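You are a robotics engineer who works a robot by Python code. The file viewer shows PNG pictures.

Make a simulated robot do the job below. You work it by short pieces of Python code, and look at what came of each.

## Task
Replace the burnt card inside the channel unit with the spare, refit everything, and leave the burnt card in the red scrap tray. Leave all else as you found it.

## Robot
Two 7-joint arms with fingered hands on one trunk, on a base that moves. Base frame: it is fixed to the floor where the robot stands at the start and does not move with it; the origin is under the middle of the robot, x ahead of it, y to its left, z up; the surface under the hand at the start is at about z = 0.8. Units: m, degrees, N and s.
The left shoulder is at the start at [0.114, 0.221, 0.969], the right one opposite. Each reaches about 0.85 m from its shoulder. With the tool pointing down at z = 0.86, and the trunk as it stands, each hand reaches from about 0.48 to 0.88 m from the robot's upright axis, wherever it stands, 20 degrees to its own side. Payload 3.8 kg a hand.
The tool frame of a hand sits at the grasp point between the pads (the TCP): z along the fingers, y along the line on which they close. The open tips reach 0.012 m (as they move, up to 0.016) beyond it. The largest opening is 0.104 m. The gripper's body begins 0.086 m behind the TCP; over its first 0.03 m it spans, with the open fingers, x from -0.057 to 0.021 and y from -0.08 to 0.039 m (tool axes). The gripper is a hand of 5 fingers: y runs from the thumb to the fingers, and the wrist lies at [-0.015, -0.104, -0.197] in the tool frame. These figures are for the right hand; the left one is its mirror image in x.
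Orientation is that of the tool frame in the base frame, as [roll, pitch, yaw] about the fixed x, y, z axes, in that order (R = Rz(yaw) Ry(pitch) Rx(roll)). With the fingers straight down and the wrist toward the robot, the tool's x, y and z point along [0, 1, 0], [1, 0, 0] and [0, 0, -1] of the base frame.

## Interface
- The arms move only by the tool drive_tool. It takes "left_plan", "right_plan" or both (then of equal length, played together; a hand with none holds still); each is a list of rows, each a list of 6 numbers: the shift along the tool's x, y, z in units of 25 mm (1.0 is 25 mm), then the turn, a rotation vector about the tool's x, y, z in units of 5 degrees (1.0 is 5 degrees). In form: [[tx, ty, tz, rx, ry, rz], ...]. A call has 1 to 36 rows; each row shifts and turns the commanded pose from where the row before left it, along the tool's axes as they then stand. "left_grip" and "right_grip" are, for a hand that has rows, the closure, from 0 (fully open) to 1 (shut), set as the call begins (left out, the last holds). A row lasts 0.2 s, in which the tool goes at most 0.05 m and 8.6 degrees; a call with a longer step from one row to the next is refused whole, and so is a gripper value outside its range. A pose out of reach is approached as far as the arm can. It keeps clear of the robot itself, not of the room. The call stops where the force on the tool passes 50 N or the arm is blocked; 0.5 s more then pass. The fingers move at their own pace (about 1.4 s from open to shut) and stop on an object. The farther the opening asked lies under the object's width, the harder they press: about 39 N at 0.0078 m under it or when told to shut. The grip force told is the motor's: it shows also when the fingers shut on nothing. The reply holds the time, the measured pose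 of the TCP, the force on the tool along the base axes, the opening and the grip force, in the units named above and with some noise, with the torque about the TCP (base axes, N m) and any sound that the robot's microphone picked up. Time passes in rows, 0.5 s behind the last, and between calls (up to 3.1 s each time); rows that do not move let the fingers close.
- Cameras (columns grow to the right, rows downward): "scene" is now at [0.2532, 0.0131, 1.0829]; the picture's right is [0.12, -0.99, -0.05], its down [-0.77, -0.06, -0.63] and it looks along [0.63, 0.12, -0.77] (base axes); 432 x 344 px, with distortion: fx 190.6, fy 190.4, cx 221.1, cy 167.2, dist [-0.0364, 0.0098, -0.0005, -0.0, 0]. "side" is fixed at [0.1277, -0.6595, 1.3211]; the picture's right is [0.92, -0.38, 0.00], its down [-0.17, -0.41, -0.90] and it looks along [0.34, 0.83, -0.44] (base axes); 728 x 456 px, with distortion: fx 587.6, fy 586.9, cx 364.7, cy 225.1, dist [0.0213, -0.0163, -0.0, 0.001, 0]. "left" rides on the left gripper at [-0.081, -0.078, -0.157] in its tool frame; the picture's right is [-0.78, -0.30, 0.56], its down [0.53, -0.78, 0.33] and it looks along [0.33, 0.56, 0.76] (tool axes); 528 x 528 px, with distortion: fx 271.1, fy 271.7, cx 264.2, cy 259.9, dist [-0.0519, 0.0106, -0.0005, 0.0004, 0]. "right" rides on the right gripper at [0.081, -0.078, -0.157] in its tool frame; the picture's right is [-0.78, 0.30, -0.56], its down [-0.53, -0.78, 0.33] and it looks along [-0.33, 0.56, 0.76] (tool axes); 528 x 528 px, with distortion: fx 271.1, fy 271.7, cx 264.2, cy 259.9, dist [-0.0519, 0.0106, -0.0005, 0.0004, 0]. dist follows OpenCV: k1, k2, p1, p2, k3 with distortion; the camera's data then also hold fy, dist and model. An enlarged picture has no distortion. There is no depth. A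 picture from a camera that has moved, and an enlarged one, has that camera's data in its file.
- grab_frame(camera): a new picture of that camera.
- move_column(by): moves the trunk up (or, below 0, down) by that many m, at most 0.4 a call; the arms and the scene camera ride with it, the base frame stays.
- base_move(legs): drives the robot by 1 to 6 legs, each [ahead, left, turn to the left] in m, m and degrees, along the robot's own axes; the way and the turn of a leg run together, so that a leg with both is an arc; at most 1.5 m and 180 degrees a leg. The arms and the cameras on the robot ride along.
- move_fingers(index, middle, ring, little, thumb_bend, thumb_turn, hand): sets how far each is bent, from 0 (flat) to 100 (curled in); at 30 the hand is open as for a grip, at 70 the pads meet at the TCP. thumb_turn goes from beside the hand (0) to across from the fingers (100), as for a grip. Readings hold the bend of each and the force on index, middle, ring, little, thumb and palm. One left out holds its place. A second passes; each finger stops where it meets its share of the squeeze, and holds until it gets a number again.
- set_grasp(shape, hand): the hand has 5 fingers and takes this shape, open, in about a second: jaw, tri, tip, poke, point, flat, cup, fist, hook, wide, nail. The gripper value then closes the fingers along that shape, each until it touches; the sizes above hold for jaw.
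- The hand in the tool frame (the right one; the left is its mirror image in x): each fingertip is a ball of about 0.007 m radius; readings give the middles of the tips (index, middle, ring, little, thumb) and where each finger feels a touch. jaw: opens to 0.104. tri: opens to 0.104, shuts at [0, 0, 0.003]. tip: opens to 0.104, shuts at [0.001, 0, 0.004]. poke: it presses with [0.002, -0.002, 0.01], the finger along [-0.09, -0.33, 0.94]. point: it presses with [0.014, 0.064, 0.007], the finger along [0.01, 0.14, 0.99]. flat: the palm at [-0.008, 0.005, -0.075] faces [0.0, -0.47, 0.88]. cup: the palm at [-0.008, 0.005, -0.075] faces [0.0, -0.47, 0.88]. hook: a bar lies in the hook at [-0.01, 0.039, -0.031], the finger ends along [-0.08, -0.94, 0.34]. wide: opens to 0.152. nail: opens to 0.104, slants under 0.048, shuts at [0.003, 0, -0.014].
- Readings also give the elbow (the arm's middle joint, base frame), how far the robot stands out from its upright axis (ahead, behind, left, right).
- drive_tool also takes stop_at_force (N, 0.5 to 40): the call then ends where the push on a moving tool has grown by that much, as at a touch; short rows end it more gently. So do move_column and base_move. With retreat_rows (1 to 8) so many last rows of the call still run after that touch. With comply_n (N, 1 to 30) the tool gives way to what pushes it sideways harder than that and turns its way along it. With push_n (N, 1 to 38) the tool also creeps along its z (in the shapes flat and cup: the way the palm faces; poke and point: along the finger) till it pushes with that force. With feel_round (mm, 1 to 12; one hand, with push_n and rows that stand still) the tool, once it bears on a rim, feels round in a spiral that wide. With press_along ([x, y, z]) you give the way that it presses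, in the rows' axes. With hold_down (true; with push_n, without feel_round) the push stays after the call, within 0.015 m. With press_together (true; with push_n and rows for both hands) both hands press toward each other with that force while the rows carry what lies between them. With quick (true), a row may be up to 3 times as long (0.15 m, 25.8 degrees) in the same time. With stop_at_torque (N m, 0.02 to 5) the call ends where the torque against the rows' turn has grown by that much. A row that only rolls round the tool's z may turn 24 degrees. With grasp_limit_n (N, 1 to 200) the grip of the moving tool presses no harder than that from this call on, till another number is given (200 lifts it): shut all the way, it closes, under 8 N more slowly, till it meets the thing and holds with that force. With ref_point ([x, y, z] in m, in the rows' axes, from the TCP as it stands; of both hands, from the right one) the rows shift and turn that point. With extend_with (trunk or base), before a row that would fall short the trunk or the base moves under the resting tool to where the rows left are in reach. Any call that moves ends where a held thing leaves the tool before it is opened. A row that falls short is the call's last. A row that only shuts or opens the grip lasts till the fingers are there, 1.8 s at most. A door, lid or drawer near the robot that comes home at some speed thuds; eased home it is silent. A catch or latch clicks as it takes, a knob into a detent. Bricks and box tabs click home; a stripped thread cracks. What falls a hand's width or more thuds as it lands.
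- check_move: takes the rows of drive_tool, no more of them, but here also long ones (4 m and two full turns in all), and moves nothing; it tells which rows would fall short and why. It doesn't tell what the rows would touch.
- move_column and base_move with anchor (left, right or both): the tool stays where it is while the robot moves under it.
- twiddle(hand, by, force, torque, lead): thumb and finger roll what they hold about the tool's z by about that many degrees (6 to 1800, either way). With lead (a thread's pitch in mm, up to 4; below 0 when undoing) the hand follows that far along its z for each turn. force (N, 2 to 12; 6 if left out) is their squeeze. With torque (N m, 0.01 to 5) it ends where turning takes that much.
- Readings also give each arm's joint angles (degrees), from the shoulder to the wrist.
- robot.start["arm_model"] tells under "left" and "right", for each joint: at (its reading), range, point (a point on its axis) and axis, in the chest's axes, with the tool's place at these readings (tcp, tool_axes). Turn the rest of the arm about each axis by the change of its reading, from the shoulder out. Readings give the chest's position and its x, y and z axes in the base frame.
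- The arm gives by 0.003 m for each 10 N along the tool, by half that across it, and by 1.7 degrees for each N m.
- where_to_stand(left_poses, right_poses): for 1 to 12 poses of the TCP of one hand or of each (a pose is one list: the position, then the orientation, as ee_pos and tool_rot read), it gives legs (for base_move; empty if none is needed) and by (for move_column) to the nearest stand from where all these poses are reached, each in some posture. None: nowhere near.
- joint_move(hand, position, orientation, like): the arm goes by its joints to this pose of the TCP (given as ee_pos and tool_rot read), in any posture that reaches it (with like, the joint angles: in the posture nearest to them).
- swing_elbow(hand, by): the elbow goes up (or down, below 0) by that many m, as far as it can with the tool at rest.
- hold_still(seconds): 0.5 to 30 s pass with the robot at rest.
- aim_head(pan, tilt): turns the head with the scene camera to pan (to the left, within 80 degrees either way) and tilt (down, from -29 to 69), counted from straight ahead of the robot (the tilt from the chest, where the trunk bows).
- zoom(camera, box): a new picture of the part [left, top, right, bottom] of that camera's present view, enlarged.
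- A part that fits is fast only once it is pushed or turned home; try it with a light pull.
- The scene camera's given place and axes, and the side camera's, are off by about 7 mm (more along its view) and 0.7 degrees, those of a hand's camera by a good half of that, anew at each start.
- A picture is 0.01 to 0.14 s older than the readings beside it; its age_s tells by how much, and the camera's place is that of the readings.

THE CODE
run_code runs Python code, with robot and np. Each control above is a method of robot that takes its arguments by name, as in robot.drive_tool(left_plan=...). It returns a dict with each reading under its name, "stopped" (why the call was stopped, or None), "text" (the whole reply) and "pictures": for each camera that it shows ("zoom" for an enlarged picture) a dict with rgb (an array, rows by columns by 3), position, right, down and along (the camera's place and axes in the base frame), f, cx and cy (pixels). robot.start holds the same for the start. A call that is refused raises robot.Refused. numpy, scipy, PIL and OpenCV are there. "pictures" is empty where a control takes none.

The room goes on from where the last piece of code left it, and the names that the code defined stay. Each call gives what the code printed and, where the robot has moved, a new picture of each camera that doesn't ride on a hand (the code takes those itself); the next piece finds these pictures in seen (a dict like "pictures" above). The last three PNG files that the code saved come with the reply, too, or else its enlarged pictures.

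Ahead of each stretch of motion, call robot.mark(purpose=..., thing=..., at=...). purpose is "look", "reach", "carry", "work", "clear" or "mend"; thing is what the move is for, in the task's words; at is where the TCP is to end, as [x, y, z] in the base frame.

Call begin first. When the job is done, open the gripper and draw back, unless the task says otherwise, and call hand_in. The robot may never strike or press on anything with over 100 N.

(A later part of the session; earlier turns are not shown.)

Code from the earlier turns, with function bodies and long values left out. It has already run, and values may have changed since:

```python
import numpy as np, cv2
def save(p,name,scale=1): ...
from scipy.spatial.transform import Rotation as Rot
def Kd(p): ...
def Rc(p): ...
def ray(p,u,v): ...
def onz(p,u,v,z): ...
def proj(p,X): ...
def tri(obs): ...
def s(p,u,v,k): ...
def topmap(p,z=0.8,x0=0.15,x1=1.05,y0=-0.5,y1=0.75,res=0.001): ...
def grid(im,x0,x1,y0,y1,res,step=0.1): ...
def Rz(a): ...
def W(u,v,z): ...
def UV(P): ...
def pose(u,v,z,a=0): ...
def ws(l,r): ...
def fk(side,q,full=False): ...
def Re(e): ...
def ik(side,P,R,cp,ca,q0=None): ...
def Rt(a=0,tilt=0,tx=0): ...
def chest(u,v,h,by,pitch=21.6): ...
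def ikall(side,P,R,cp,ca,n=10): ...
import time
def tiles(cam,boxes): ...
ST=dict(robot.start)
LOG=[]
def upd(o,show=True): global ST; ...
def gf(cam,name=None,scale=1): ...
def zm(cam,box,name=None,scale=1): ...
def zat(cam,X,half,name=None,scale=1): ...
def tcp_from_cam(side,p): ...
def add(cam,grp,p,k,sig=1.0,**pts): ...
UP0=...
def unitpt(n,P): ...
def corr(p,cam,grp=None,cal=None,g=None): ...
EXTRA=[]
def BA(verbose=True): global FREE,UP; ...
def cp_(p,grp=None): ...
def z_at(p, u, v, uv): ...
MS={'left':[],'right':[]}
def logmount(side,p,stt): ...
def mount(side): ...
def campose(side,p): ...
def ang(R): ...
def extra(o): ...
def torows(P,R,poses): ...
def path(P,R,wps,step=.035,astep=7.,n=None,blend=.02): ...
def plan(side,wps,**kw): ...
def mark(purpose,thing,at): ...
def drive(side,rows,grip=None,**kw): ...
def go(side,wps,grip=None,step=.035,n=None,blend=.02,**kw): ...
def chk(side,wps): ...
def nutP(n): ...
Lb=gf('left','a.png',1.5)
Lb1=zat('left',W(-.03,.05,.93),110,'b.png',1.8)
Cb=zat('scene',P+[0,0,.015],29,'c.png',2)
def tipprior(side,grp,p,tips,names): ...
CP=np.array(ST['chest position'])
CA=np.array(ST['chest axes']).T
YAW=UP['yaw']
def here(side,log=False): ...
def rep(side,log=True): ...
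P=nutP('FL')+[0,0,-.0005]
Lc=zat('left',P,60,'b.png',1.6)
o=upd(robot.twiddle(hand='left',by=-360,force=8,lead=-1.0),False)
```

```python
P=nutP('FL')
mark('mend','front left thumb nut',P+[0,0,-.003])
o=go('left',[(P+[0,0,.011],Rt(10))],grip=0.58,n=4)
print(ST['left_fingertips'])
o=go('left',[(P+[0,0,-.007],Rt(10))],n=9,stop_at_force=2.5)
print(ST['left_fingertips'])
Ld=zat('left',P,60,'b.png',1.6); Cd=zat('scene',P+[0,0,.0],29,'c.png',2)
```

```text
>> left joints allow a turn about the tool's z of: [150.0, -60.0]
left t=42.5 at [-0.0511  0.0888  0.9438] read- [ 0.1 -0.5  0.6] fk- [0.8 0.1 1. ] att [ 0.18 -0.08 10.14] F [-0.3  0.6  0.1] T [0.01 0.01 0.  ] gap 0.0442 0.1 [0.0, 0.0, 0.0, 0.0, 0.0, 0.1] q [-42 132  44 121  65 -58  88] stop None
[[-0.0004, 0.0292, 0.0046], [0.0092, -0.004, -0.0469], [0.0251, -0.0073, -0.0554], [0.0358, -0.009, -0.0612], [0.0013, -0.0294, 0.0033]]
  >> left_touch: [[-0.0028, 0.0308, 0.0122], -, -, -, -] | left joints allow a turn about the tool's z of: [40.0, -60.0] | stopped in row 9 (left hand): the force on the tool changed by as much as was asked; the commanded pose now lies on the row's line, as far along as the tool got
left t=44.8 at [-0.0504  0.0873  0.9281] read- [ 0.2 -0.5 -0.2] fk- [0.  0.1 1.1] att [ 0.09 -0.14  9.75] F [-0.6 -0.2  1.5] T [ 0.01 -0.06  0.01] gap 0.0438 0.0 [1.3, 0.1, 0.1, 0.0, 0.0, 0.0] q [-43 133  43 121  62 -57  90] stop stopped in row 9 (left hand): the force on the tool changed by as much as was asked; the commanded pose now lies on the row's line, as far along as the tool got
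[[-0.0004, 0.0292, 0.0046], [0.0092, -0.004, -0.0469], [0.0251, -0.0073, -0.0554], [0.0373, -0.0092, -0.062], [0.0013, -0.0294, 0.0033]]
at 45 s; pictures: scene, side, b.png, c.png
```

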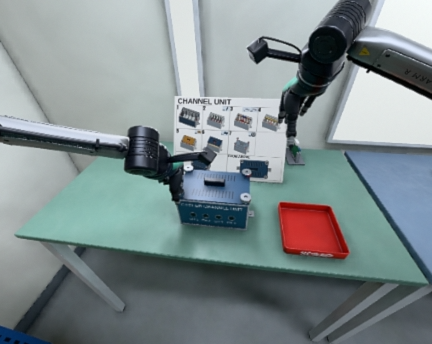

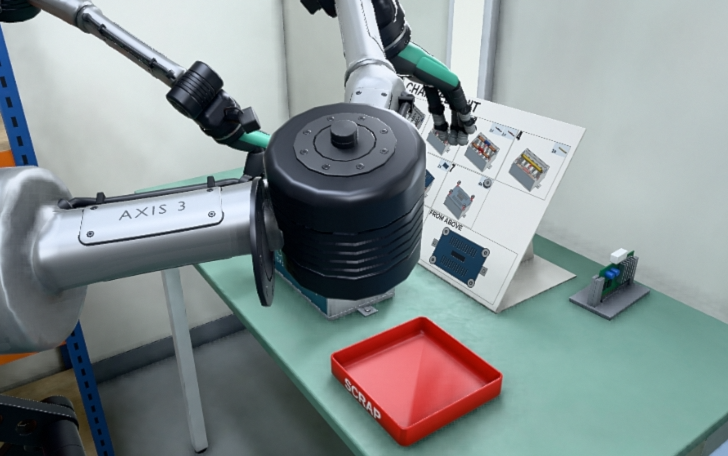

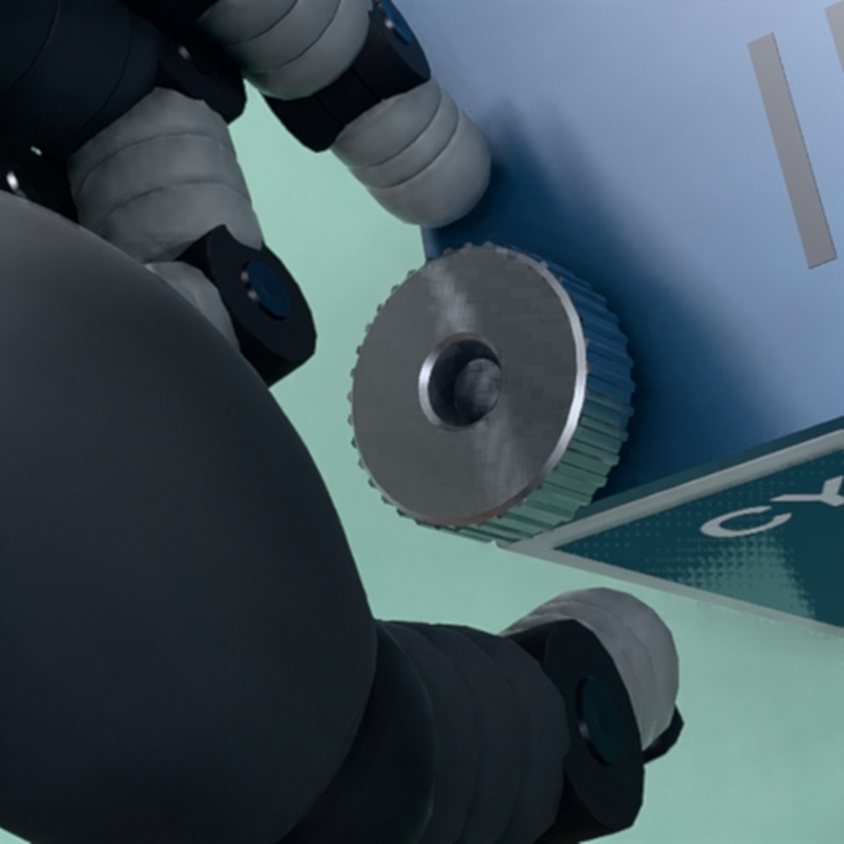

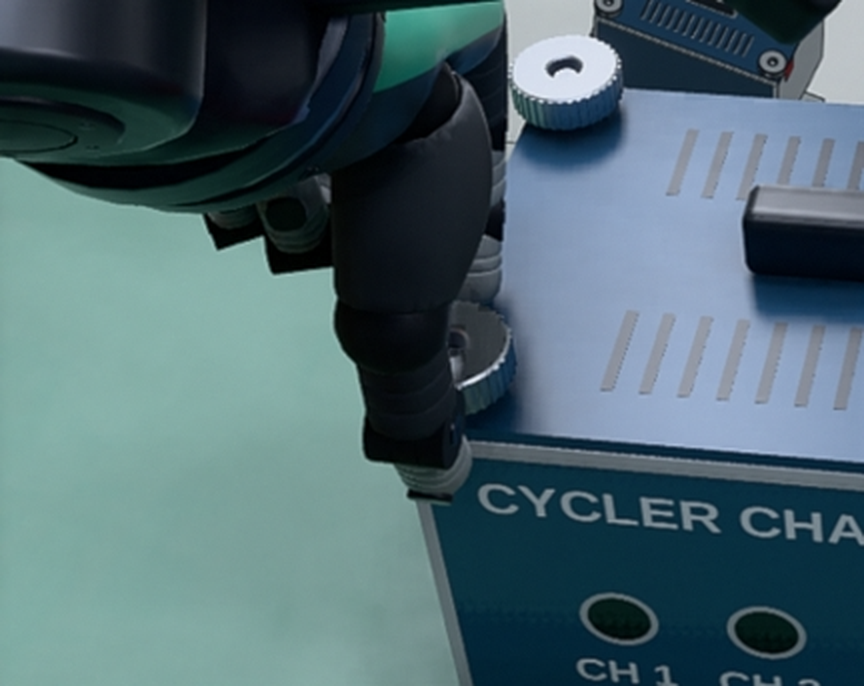

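```python
EXTRA.append(lambda P,cal,G,F:[(P['zl']-.9170)/.0005])
UP0.update(UP); BA(False); U0=np.array([UP['x'],UP['y'],0]); YAW=UP['yaw']; print({k:round(float(v),4) for k,v in UP.items()})
def intool(side,p,u,v,zt):
    "point of a hand-camera picture on the tool plane z=zt, in tool axes (free of pose noise)"
    Pc,R=campose(side,p); o,r=ray(corr(p,side),u,v); o=R.T@(o-Pc); r=R.T@r; return o+r*(zt-o[2])/r[2]
print(intool('left',Ld,460/1.6,381/1.6,-.0045))
mark('work','front left thumb nut',nutP('FL'))
o=drive('left',[[0,0,-.06,0,0,0]],grip=0.66)
o=upd(robot.twiddle(hand='left',by=-360,force=8,lead=-1.0),False); extra(o); rep('left')
print(ST['left_fingertips'])
Ld=zat('left',P,60,'b.png',1.6); Cd=zat('scene',P+[0,0,.0],29,'c.png',2)
```

```text
{'x': 0.3926, 'y': 0.1439, 'yaw': 12.0289, 'a': 0.0511, 'b': 0.0883, 'zn': 0.9322, 'zl': 0.9172, 's1': 0.0212, 's2': 0.047, 'sv': 0.0543, 'lu': 0.0, 'lv': 0.0, 'lyaw': 0.0078, 'tv': 0.1117, 'tz': 0.8076, 'chu': -0.0626, 'chz': 0.8547, 'chv': 0.036}
[ 0.0014  0.0002 -0.0045]
  >> left_touch: [[-0.0022, 0.0134, 0.0025], -, -, -, [-0.0002, -0.0128, 0.0013]] | left joints allow a turn about the tool's z of: [40.0, -60.0]
left t=45.5 at [-0.0503  0.0874  0.9297] read- [-0.3  0.4 -0.1] fk- [-0.1  0.7  0.5] att [ 0.17 -0.11  9.75] F [-0.2 -0.2  0.6] T [-0.01 -0.02  0.01] gap 0.0319 0.1 [8.2, 0.0, 0.0, 0.0, 9.0, 0.0] q [-43 133  43 121  63 -57  90] stop None
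  >> fingers rolled: -360.0 | strokes: 8
left t=118.0 at [-0.0508  0.0888  0.9299] read- [0.5 0.1 0.1] fk- [ 1.  -0.2  2.5] att [-1.47 -0.22  9.87] F [-0.1 -0.2 -0.2] T [0.   0.   0.03] gap 0.0341 0.0 [0.0, 0.0, 0.1, 0.0, 0.0, 0.0] q [-44 131  42 121  61 -55  91] stop None
[[-0.001, 0.0243, 0.0043], [0.0077, -0.0045, -0.0474], [0.0248, -0.0072, -0.0544], [0.0356, -0.0079, -0.0618], [0.0, -0.0258, 0.0027]]
at 118 s; pictures: scene, side, b.png, c.png
```

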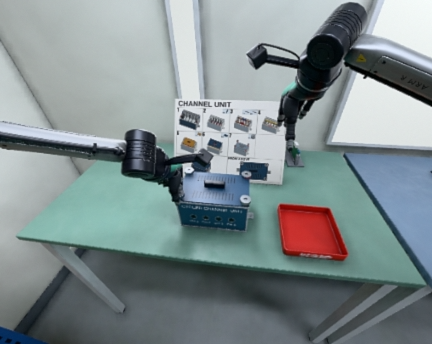

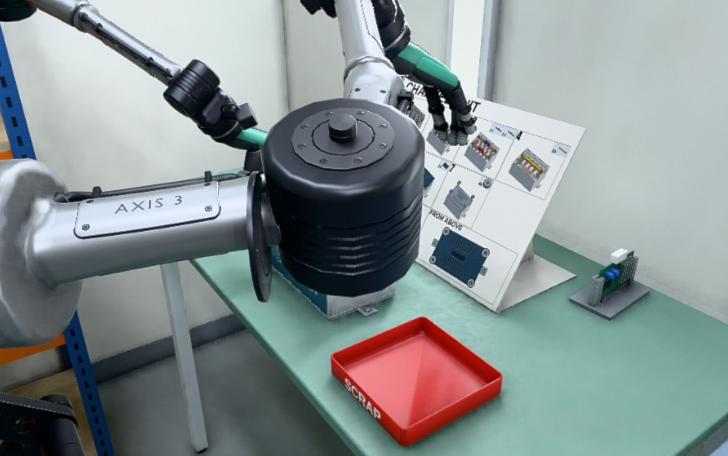

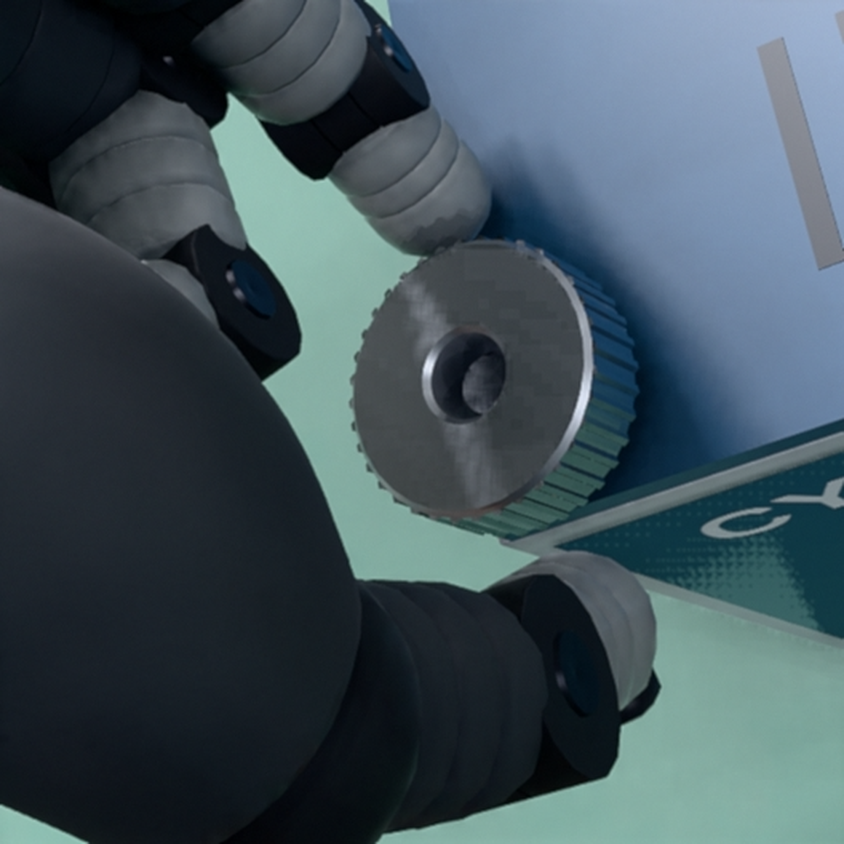

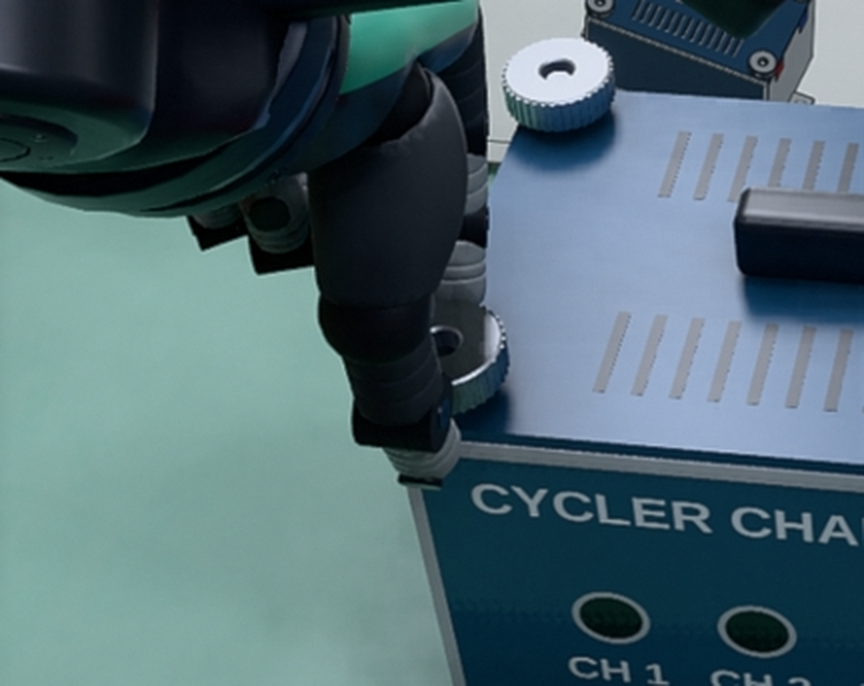

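```python
t0=time.time()
print(ST['trunk travel left (down, up)'],UV(ST['chest position']))
o=upd(robot.twiddle(hand='left',by=-1080,force=8,lead=-1.0),False); extra(o); rep('left')
print(ST['left_fingertips'],time.time()-t0)
Ld=zat('left',P,60,'b.png',1.6); Cd=zat('scene',P+[0,0,.0],29,'c.png',2)
```

```text
[-0.231, 0.225] [-0.5518 -0.1002  1.1601]
  >> fingers rolled: -400.0 | strokes: 7
left t=183.2 at [-0.0498  0.0899  0.9314] read- [ 0.3 -0.2 -0.2] fk- [-0.2 -1.   1.1] att [-2.09  0.44 50.04] F [ 0.2 -0.1  0.4] T [ 0.01  0.02 -0.01] gap 0.032 0.0 [0.0, 0.0, 0.0, 0.1, 0.0, 0.0] q [-50 145  49 113  74 -79 126] stop None
[[-0.001, 0.0243, 0.0043], [0.0094, -0.0038, -0.0483], [0.0246, -0.007, -0.0555], [0.0374, -0.0086, -0.0631], [-0.0004, -0.0254, 0.0032]] 100.61236524581909
at 183 s; pictures: scene, side, b.png, c.png
```

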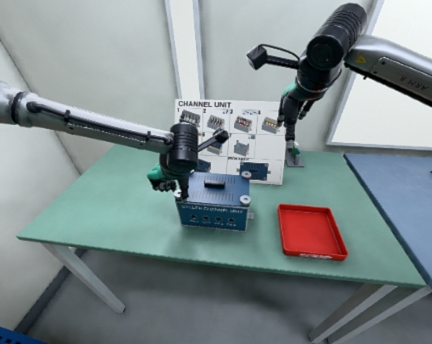

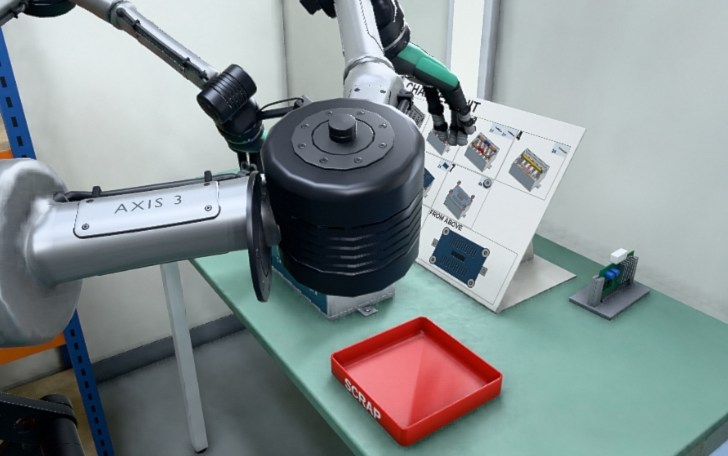

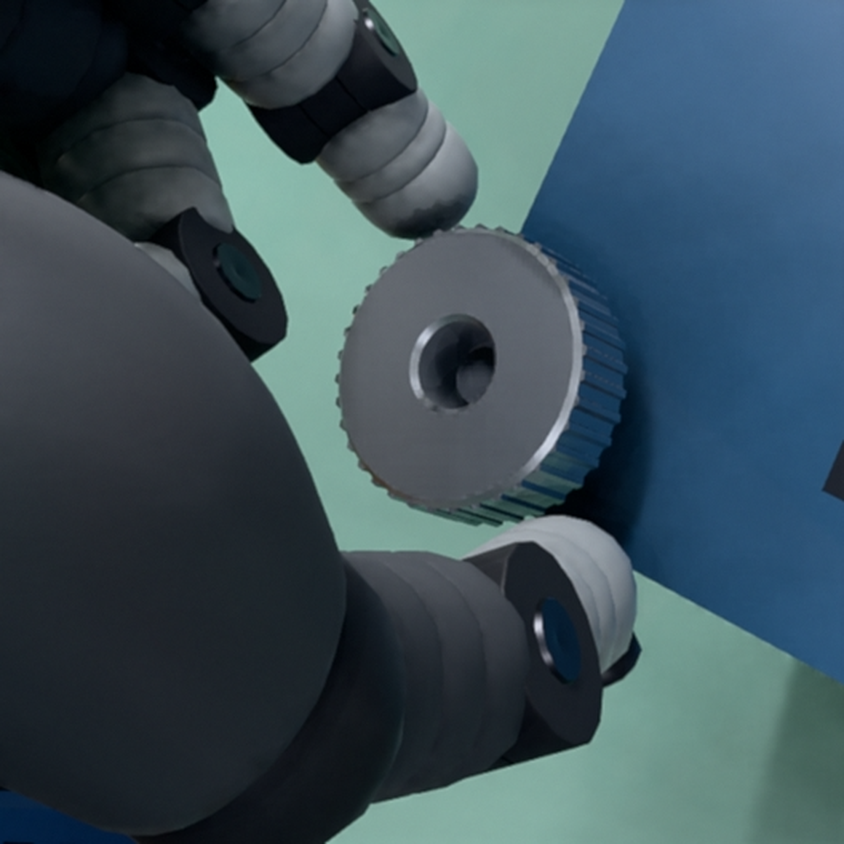

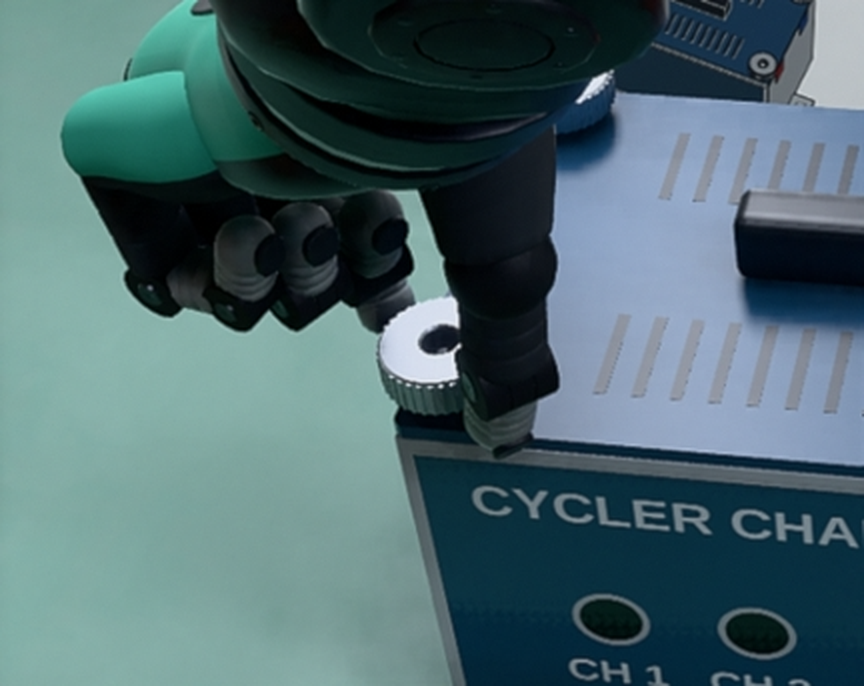

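```python
Le=zat('left',nutP('FL'),44,'a.png',1.7)
Le2=gf('left','b.png',1.6)
Ce=zat('scene',P+[0,0,.0],29)
print('nut top by scene',z_at(corr(Ce,'scene'),438/2,339/2,(-UP['a'],UP['b'])),'BL slot check',proj(corr(Ce,'scene'),unitpt('sFLf',UP))*2,proj(corr(Ce,'scene'),unitpt('ch1',UP))*2)
print(intool('left',Ld,453/1.6,361/1.6,-.003))
CP=np.array(ST['chest position']);CA=np.array(ST['chest axes']).T
for a in (-100,-70,-40,-10,20,50):
    qq,e,mg,el=ik('left',nutP('BL'),Rt(a),CP,CA,[70,40,-50,100,50,-80,50]); print(a,np.round(qq),round(e,1),round(mg),np.round(UV(el),2))
```

```text
nut top by scene (np.float64(0.9347087110504271), np.float64(0.00031774445460361697)) BL slot check [[623.9199 313.847 ]] [[610.7128 618.1794]]
[-0.0001 -0.0004 -0.003 ]
-100 [ 89.  27. -74.  41. 113. -90. -87.] 0.0 25 [-0.24  0.23  1.12]
-70 [ 80.  40. -64.  68.  99. -73. -50.] 0.0 42 [-0.28  0.29  1.09]
-40 [ 77.  48. -65.  85.  80. -61.  -8.] 0.0 54 [-0.31  0.32  1.09]
-10 [ 70.  45. -57.  94.  52. -71.  32.] 0.0 44 [-0.31  0.31  1.07]
20 [ 83.  42. -75.  94.  45. -82.  71.] 0.0 33 [-0.29  0.3   1.1 ]
50 [ 95.  33. -91.  85.  52. -95. 101.] 0.0 20 [-0.25  0.26  1.14]
at 183 s; pictures: a.png, b.png
```

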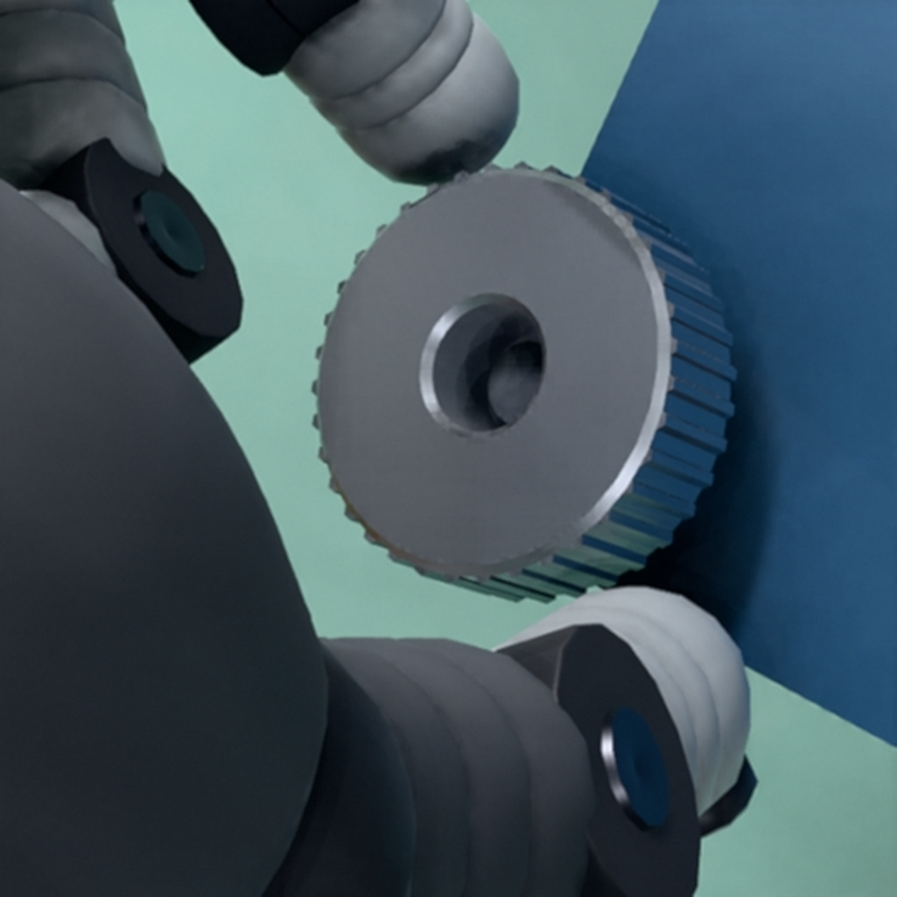

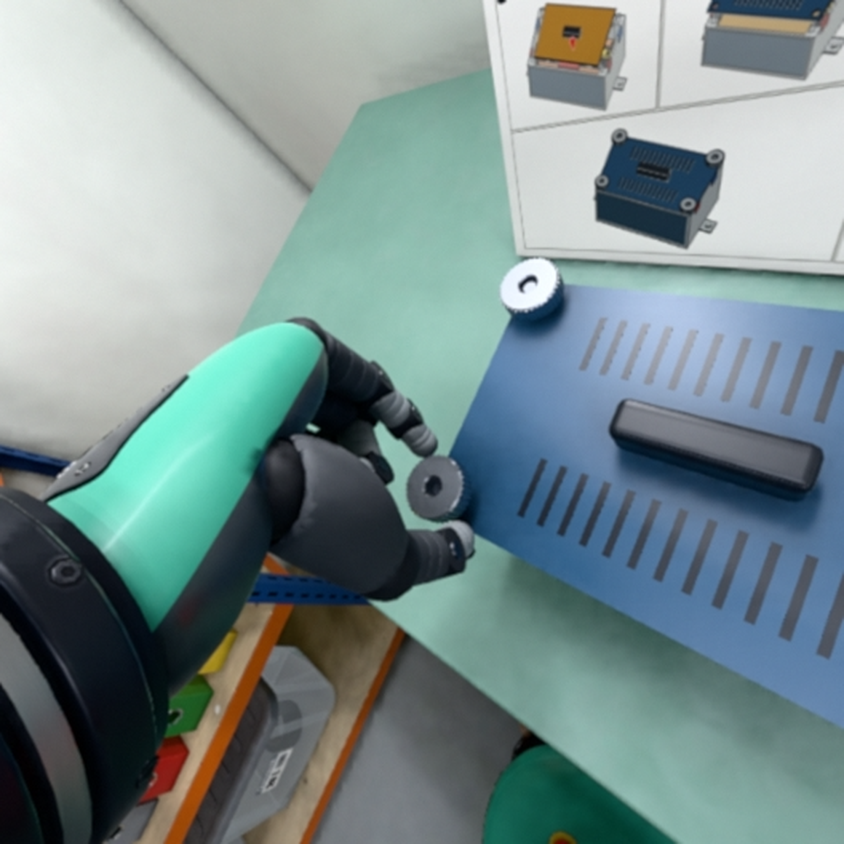

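```python
Lf=zat('left',W(0,.045,.917),120)
def brief(side,tag=''):
    P,R=here(side,True); F=Rz(YAW).T@np.array(ST[side+'_contact_force']);T=Rz(YAW).T@np.array(ST[side+'_ft_torque'])
    ff=ST[side+'_finger forces']
    print(tag,'t=%.1f'%ST['clock'],UV(P),ang(R),'F',np.round(F,1),'Tz %.2f'%T[2],'gap',ST[side+'_finger_gap'],ff[0],ff[4],np.round(ST[side+'_joint angles']).astype(int),ST['stopped'] or '')
    return P,R,F,T
def dq(side,rows,grip=None,**kw):
    a={side+'_plan':[[float(x) for x in r] for r in rows]}
    if grip is not None: a[side+'_grip']=float(grip)
    o=upd(robot.drive_tool(**a,**kw),False)
    t=[l for l in o['text'].split('\n') if not l.startswith(('clock','left_','right_','trunk travel','robot x','stands out','chest','head pan','left joints allow','right joints allow'))]
    if t: print('  >>',' | '.join(t))
    return o
Z6=[0,0,0,0,0,0]
def rollrows(deg,dz=0.,per=20.):
    "deg: anticlockwise from above; dz: up in m"
    n=max(int(np.ceil(abs(deg)/per+.6)),2); w=np.ones(n); w[0]=.7; w[-1]=.6; w/=w.sum()
    return [[0,0,-dz*x/.025,0,0,-deg*x/5] for x in w]
P=nutP('FL'); zg=0.9297+0.0025
mark('work','front left thumb nut',[P[0],P[1],zg])
Pn,Rn=here('left')
# the first return stroke also rights the tool
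tgt=np.array([P[0],P[1],zg])+Rz(YAW)@[.0003,.0005,0]
rows=torows(Pn,Rn,path(Pn,Rn,[(tgt,Rt(-15))],astep=8))
dq('left',rows,grip=0.6); brief('left','open')
print(ST['left_fingertips'][0],ST['left_fingertips'][4])
dq('left',[Z6]+rollrows(65,.0012)+[Z6,Z6],grip=1.0,grasp_limit_n=9); brief('left','turn')
print(ST['left_fingertips'][0],ST['left_fingertips'][4],ST.get('left_touch'))
Le=zat('left',nutP('FL'),44,'a.png',1.5)
```

```text
open t=185.5 [-0.0512  0.0883  0.9322] [ -0.01   0.   -14.93] F [0.  0.2 0.8] Tz 0.01 gap 0.0393 0.0 0.1 [-41 126  39 119  70 -40  58] 
[-0.0001, 0.0275, 0.004] [0.0007, -0.029, 0.0031]
turn t=187.9 [-0.0513  0.088   0.9327] [-0.15 -0.08 50.27] F [ 1.6 -2.   0.5] Tz -0.03 gap 0.023 8.6 8.3 [-52 144  52 112  73 -83 124] 
[-0.0014, 0.0194, 0.0041] [-0.0011, -0.0195, 0.0037] [[0.0004, 0.0146, 0.0042], None, None, None, [-0.0009, -0.0131, 0.0027]]
at 188 s; pictures: scene, side, a.png
```

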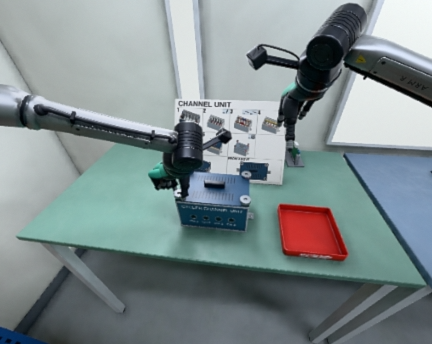

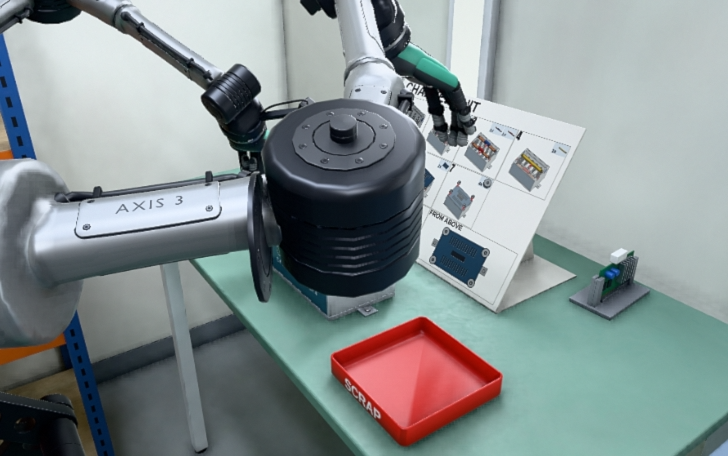

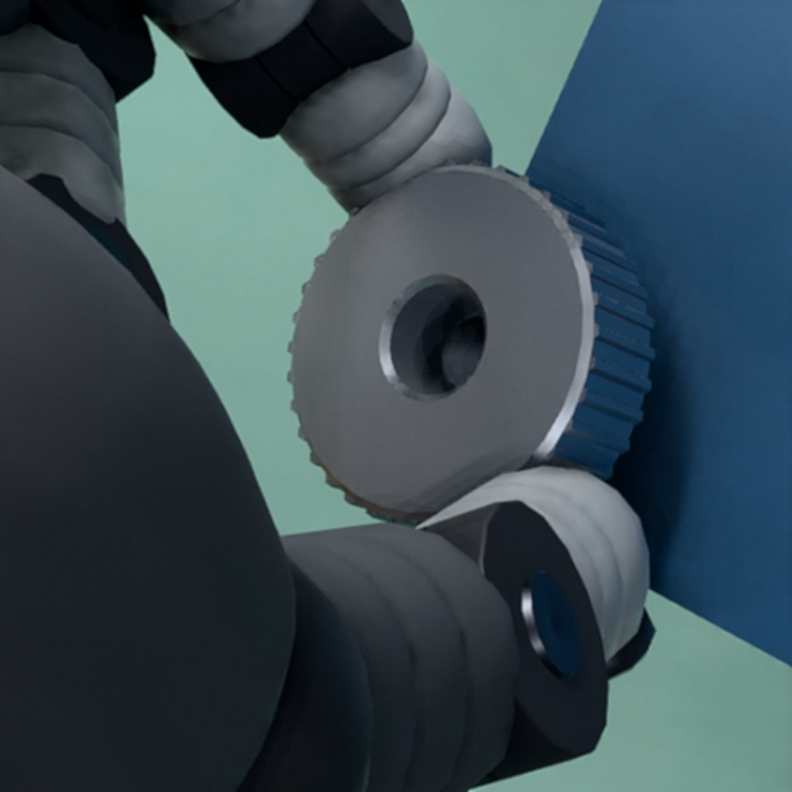

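```python
dq('left',[[0,0,-.04,0,0,0]]*2+[Z6]*3); brief('left','pull')
print(ST['left_fingertips'][0],ST['left_fingertips'][4],ST.get('left_touch'))
Le=zat('left',nutP('FL'),44,'a.png',1.5)
```

```text
pull t=189.0 [-0.0503  0.0883  0.9334] [-0.04 -0.01 50.25] F [ 1.7 -1.9 -2.5] Tz -0.01 gap 0.0229 8.3 8.1 [-52 144  52 112  74 -83 124] 
[-0.0014, 0.0194, 0.0041] [-0.0011, -0.0195, 0.0037] [[0.0005, 0.0137, 0.0038], None, None, None, [-0.0011, -0.0133, 0.0024]]
at 189 s; pictures: scene, side, a.png
```

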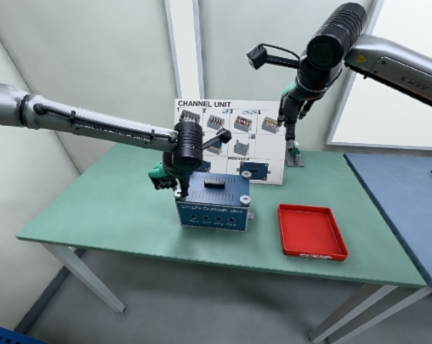

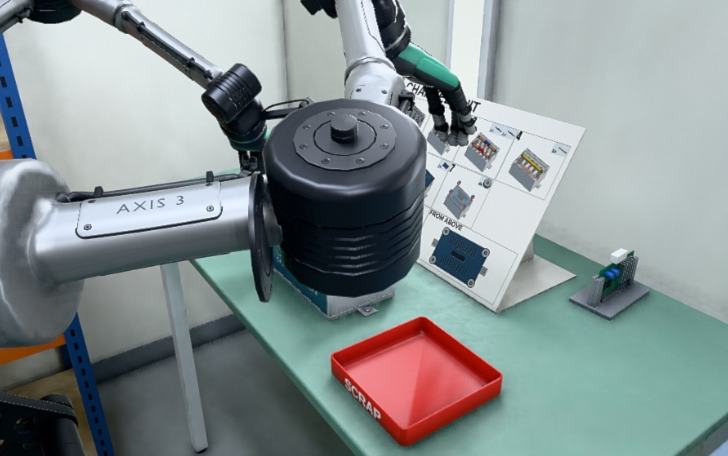

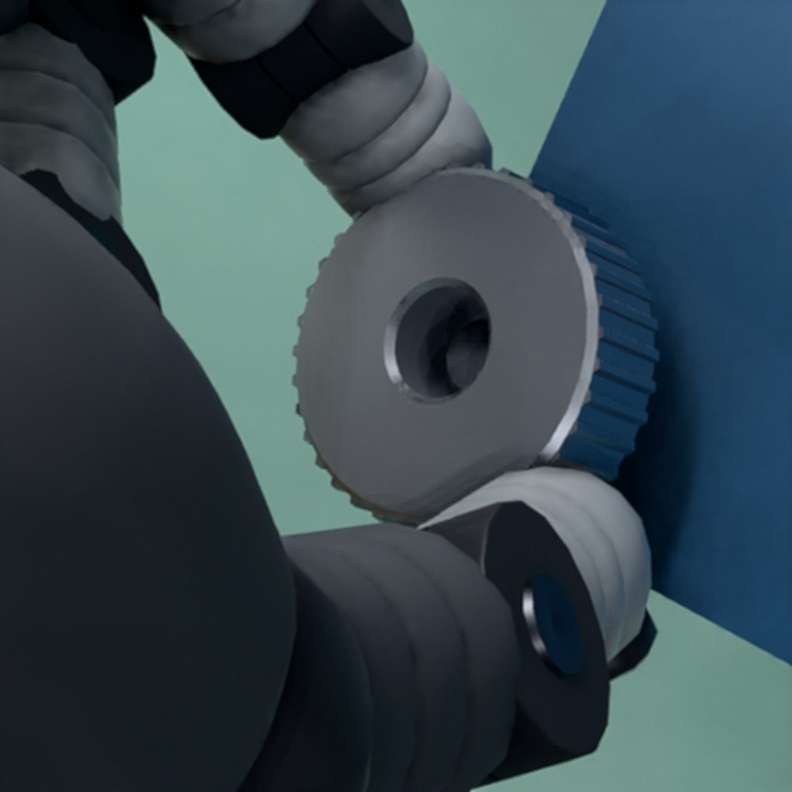

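```python
def undo_loop(side,P,turned,a0,a1,zg0,nmax=12,off=(0,0),first_open=True,testfrom=0):
    for i in range(nmax):
        zg=zg0+turned/360*.001
        if i>0 or first_open:
            Pn,Rn=here(side); an=ang(Rn)[2]
            tgt=np.array([P[0],P[1],zg])+Rz(YAW)@[off[0],off[1],0]
            d=tgt-Pn; d[:2]*=.5
            rows=rollrows(a0-an,d[2]); 
            rows[0][0],rows[0][1]=(Rn.T@np.array([d[0],d[1],0]))[:2]/.025
            dq(side,[Z6]+rows,grip=0.6)
            if ST['stopped']: brief(side,'open'); return turned,False
        test=turned+(a1-a0)>=testfrom
        dq(side,[Z6]+rollrows(a1-a0,.003 if test else .0003)+([Z6,Z6,Z6] if test else []),grip=1.0,grasp_limit_n=9); turned+=a1-a0
        Pn,Rn,F,T=brief(side,'%d'%turned)
        if ST['stopped'] or ST[side+'_finger_gap']<.018: return turned,False
        if test and F[2]>-.8: return turned,True
    return turned,False
turned,free=undo_loop('left',nutP('FL'),955,-15,50,.9297,nmax=8,off=(.0005,0))
print(turned,free)
Le=zat('left',nutP('FL'),44,'a.png',1.5); Ce=zat('scene',nutP('FL'),29,'c.png',2)
```

```text
1020 t=195.7 [-0.0519  0.0883  0.9349] [-0.04 -0.15 49.85] F [ 0.6 -0.6 -2.1] Tz -0.05 gap 0.022 7.5 7.5 [-52 144  52 112  74 -83 124] 
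1085 t=200.6 [-0.0521  0.0895  0.936 ] [-0.28 -0.08 50.29] F [ 0.9 -0.4 -5.8] Tz -0.04 gap 0.0231 7.2 6.4 [-52 144  52 112  74 -83 124] 
1150 t=206.9 [-0.0502  0.0884  0.935 ] [-0.08 -0.16 50.02] F [ 1.5  0.5 -1.9] Tz -0.02 gap 0.0209 8.7 7.2 [-51 144  52 112  74 -83 123] 
1215 t=212.3 [-0.0507  0.0885  0.9358] [-0.    0.02 49.95] F [ 1.5  2.1 -2.8] Tz -0.02 gap 0.0194 10.1 7.4 [-52 144  52 112  74 -83 123] 
1280 t=217.5 [-0.05    0.0882  0.936 ] [ 0.06 -0.17 49.85] F [ 4.2  0.1 -2.3] Tz -0.02 gap 0.0202 9.1 6.8 [-51 145  52 112  74 -83 123] 
1345 t=223.2 [-0.0501  0.0873  0.9366] [-0.12 -0.1  50.11] F [ 3.1 -0.3 -3.4] Tz 0.02 gap 0.024 8.1 6.9 [-51 145  52 112  74 -83 123] 
1410 t=228.7 [-0.0515  0.0882  0.9356] [-0.14 -0.02 50.06] F [ 2.9  0.3 -2.7] Tz -0.03 gap 0.0219 8.5 7.3 [-50 145  52 112  75 -82 123] 
1475 t=233.9 [-0.0501  0.0887  0.937 ] [-0.13 -0.19 50.08] F [ 3.3  2.1 -2.7] Tz -0.04 gap 0.0182 9.5 6.5 [-51 144  52 112  74 -83 123] 
1475 False
at 234 s; pictures: scene, side, a.png, c.png
```

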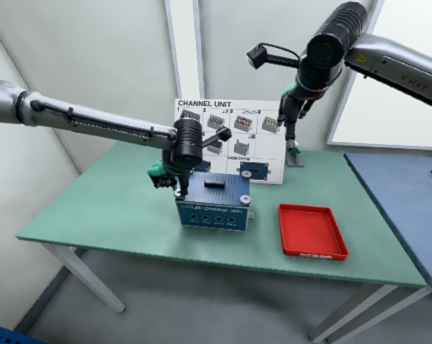

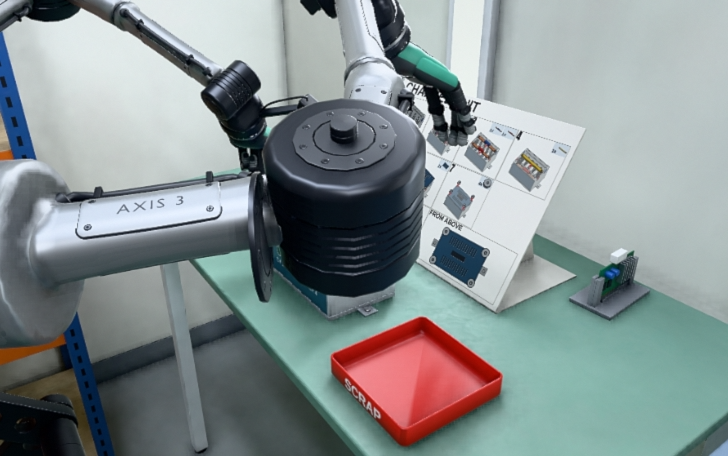

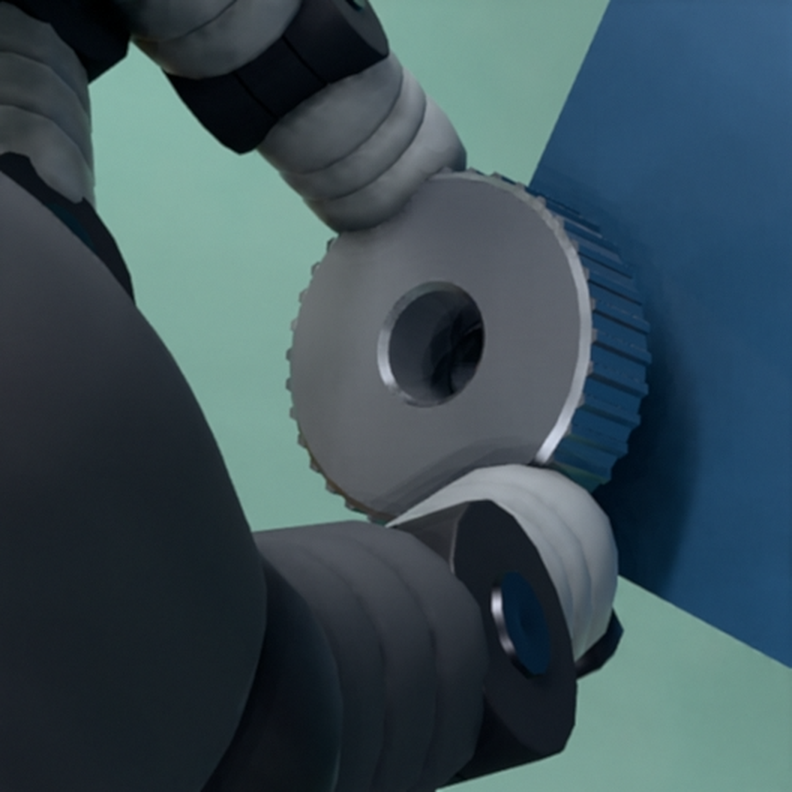

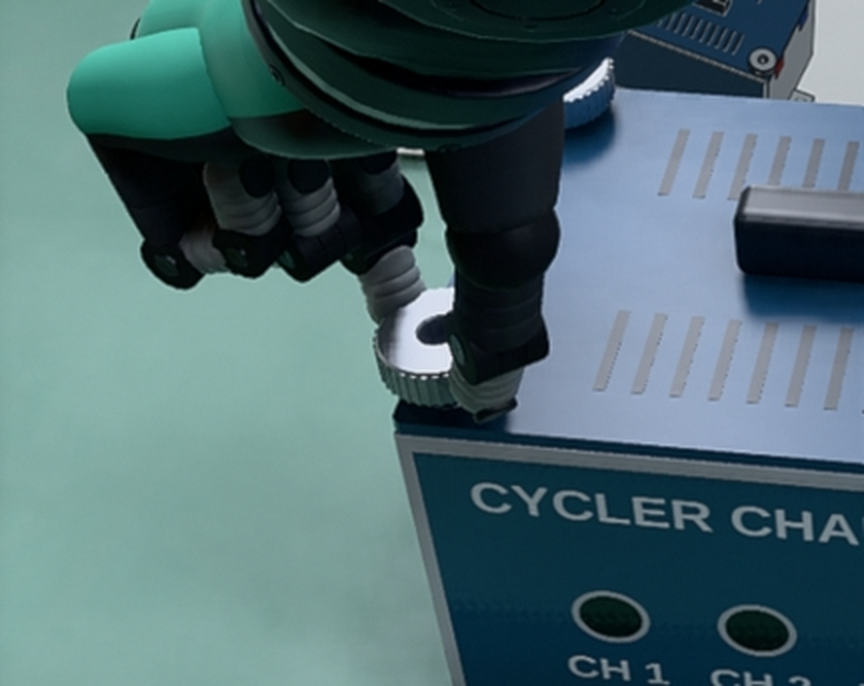

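```python
print('nut top by scene',z_at(corr(Ce,'scene'),434/2,329/2,(-UP['a'],UP['b'])),proj(corr(Ce,'scene'),unitpt('sFLf',UP))*2)
print(ST['left_fingertips'][0],ST['left_fingertips'][4],ST.get('left_touch'),ST['left_bend'])
for zt in(-.001,0,.001,.002): print(intool('left',Le,431/1.5,343/1.5,zt))
for l in LOG[-16:]:
    print(l['clock'],l['left_fingertips'][0],l['left_fingertips'][4],UV(l['left_ee_pos']),l['left_bend'][0],l['left_bend'][4:])
```

```text
nut top by scene (np.float64(0.9369513732639545), np.float64(0.0004724110924310258)) [[622.7998 310.6334]]
[-0.0005, 0.0165, 0.0052] [0.0007, -0.0192, 0.0031] [[-0.0008, 0.0124, 0.005], None, None, None, [0.0008, -0.0146, 0.0022]] [61.0, 100.0, 100.0, 100.0, 61.0, 100.0]
[-0.0006 -0.0017 -0.001 ]
[-0.0001 -0.0012  0.    ]
[ 0.0004 -0.0007  0.001 ]
[ 0.0009 -0.0002  0.002 ]
193.1 [0.0004, 0.0279, 0.0046] [0.0, -0.029, 0.0033] [-0.0518  0.0896  0.9341] 53.0 [54.0, 100.0]
195.7 [-0.0009, 0.0188, 0.0039] [0.0, -0.0173, 0.0031] [-0.0523  0.0886  0.9348] 61.0 [63.0, 100.0]
198.2 [0.0, 0.028, 0.0047] [-0.0003, -0.0293, 0.0027] [-0.0521  0.0889  0.934 ] 54.0 [54.0, 100.0]
200.6 [-0.0004, 0.0184, 0.0043] [-0.0009, -0.0179, 0.0015] [-0.0518  0.0899  0.9357] 61.0 [61.0, 100.0]
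204.2 [-0.0003, 0.0282, 0.0034] [-0.0003, -0.0289, 0.0029] [-0.0498  0.0887  0.9343] 53.0 [55.0, 100.0]
206.9 [-0.0006, 0.0177, 0.0045] [-0.0001, -0.0192, 0.0026] [-0.0499  0.0885  0.9348] 61.0 [62.0, 100.0]
209.4 [0.0001, 0.0277, 0.0036] [0.0007, -0.0292, 0.0032] [-0.0502  0.088   0.9344] 53.0 [54.0, 100.0]
212.3 [-0.0008, 0.0165, 0.0037] [0.0004, -0.0193, 0.0036] [-0.0504  0.0886  0.9366] 62.0 [61.0, 100.0]
214.7 [0.0004, 0.0286, 0.0031] [0.0005, -0.0292, 0.0021] [-0.0509  0.0868  0.9367] 53.0 [54.0, 100.0]
217.5 [-0.0012, 0.0186, 0.0046] [-0.0005, -0.0194, 0.0026] [-0.0496  0.0883  0.936 ] 61.0 [62.0, 100.0]
220.4 [-0.0005, 0.0281, 0.0039] [-0.0002, -0.0292, 0.0041] [-0.0506  0.0881  0.9358] 53.0 [54.0, 100.0]
223.2 [0.0003, 0.0182, 0.0045] [-0.0001, -0.0189, 0.003] [-0.0504  0.0872  0.9364] 61.0 [62.0, 100.0]
226.0 [0.0005, 0.0281, 0.0042] [0.0, -0.0291, 0.0029] [-0.0504  0.0891  0.935 ] 53.0 [54.0, 100.0]
228.7 [-0.0011, 0.0181, 0.0039] [0.0002, -0.0181, 0.0034] [-0.0518  0.0883  0.9357] 61.0 [62.0, 100.0]
231.3 [0.0006, 0.028, 0.0042] [-0.0003, -0.0285, 0.0026] [-0.0489  0.0887  0.9364] 53.0 [54.0, 100.0]
233.9 [-0.0005, 0.0165, 0.0052] [0.0007, -0.0192, 0.0031] [-0.0493  0.0891  0.9369] 61.0 [61.0, 100.0]
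at 234 s; pictures: none, as the robot has not moved
```

```python
P=nutP('FL')
dq('left',[Z6]+rollrows(-65,-.0055),grip=0.6); Pn,Rn,F,T=brief('left','open')
Le=zat('left',nutP('FL'),44,'a.png',1.5); Ce=zat('scene',nutP('FL'),29,'c.png',2)
```

```text
open t=236.6 [-0.0519  0.0887  0.9322] [  0.04  -0.15 -14.89] F [-0.9  0.2 -0.2] Tz -0.02 gap 0.0425 0.0 0.1 [-46 123  44 119  68 -43  57]
at 237 s; pictures: scene, side, a.png, c.png
```

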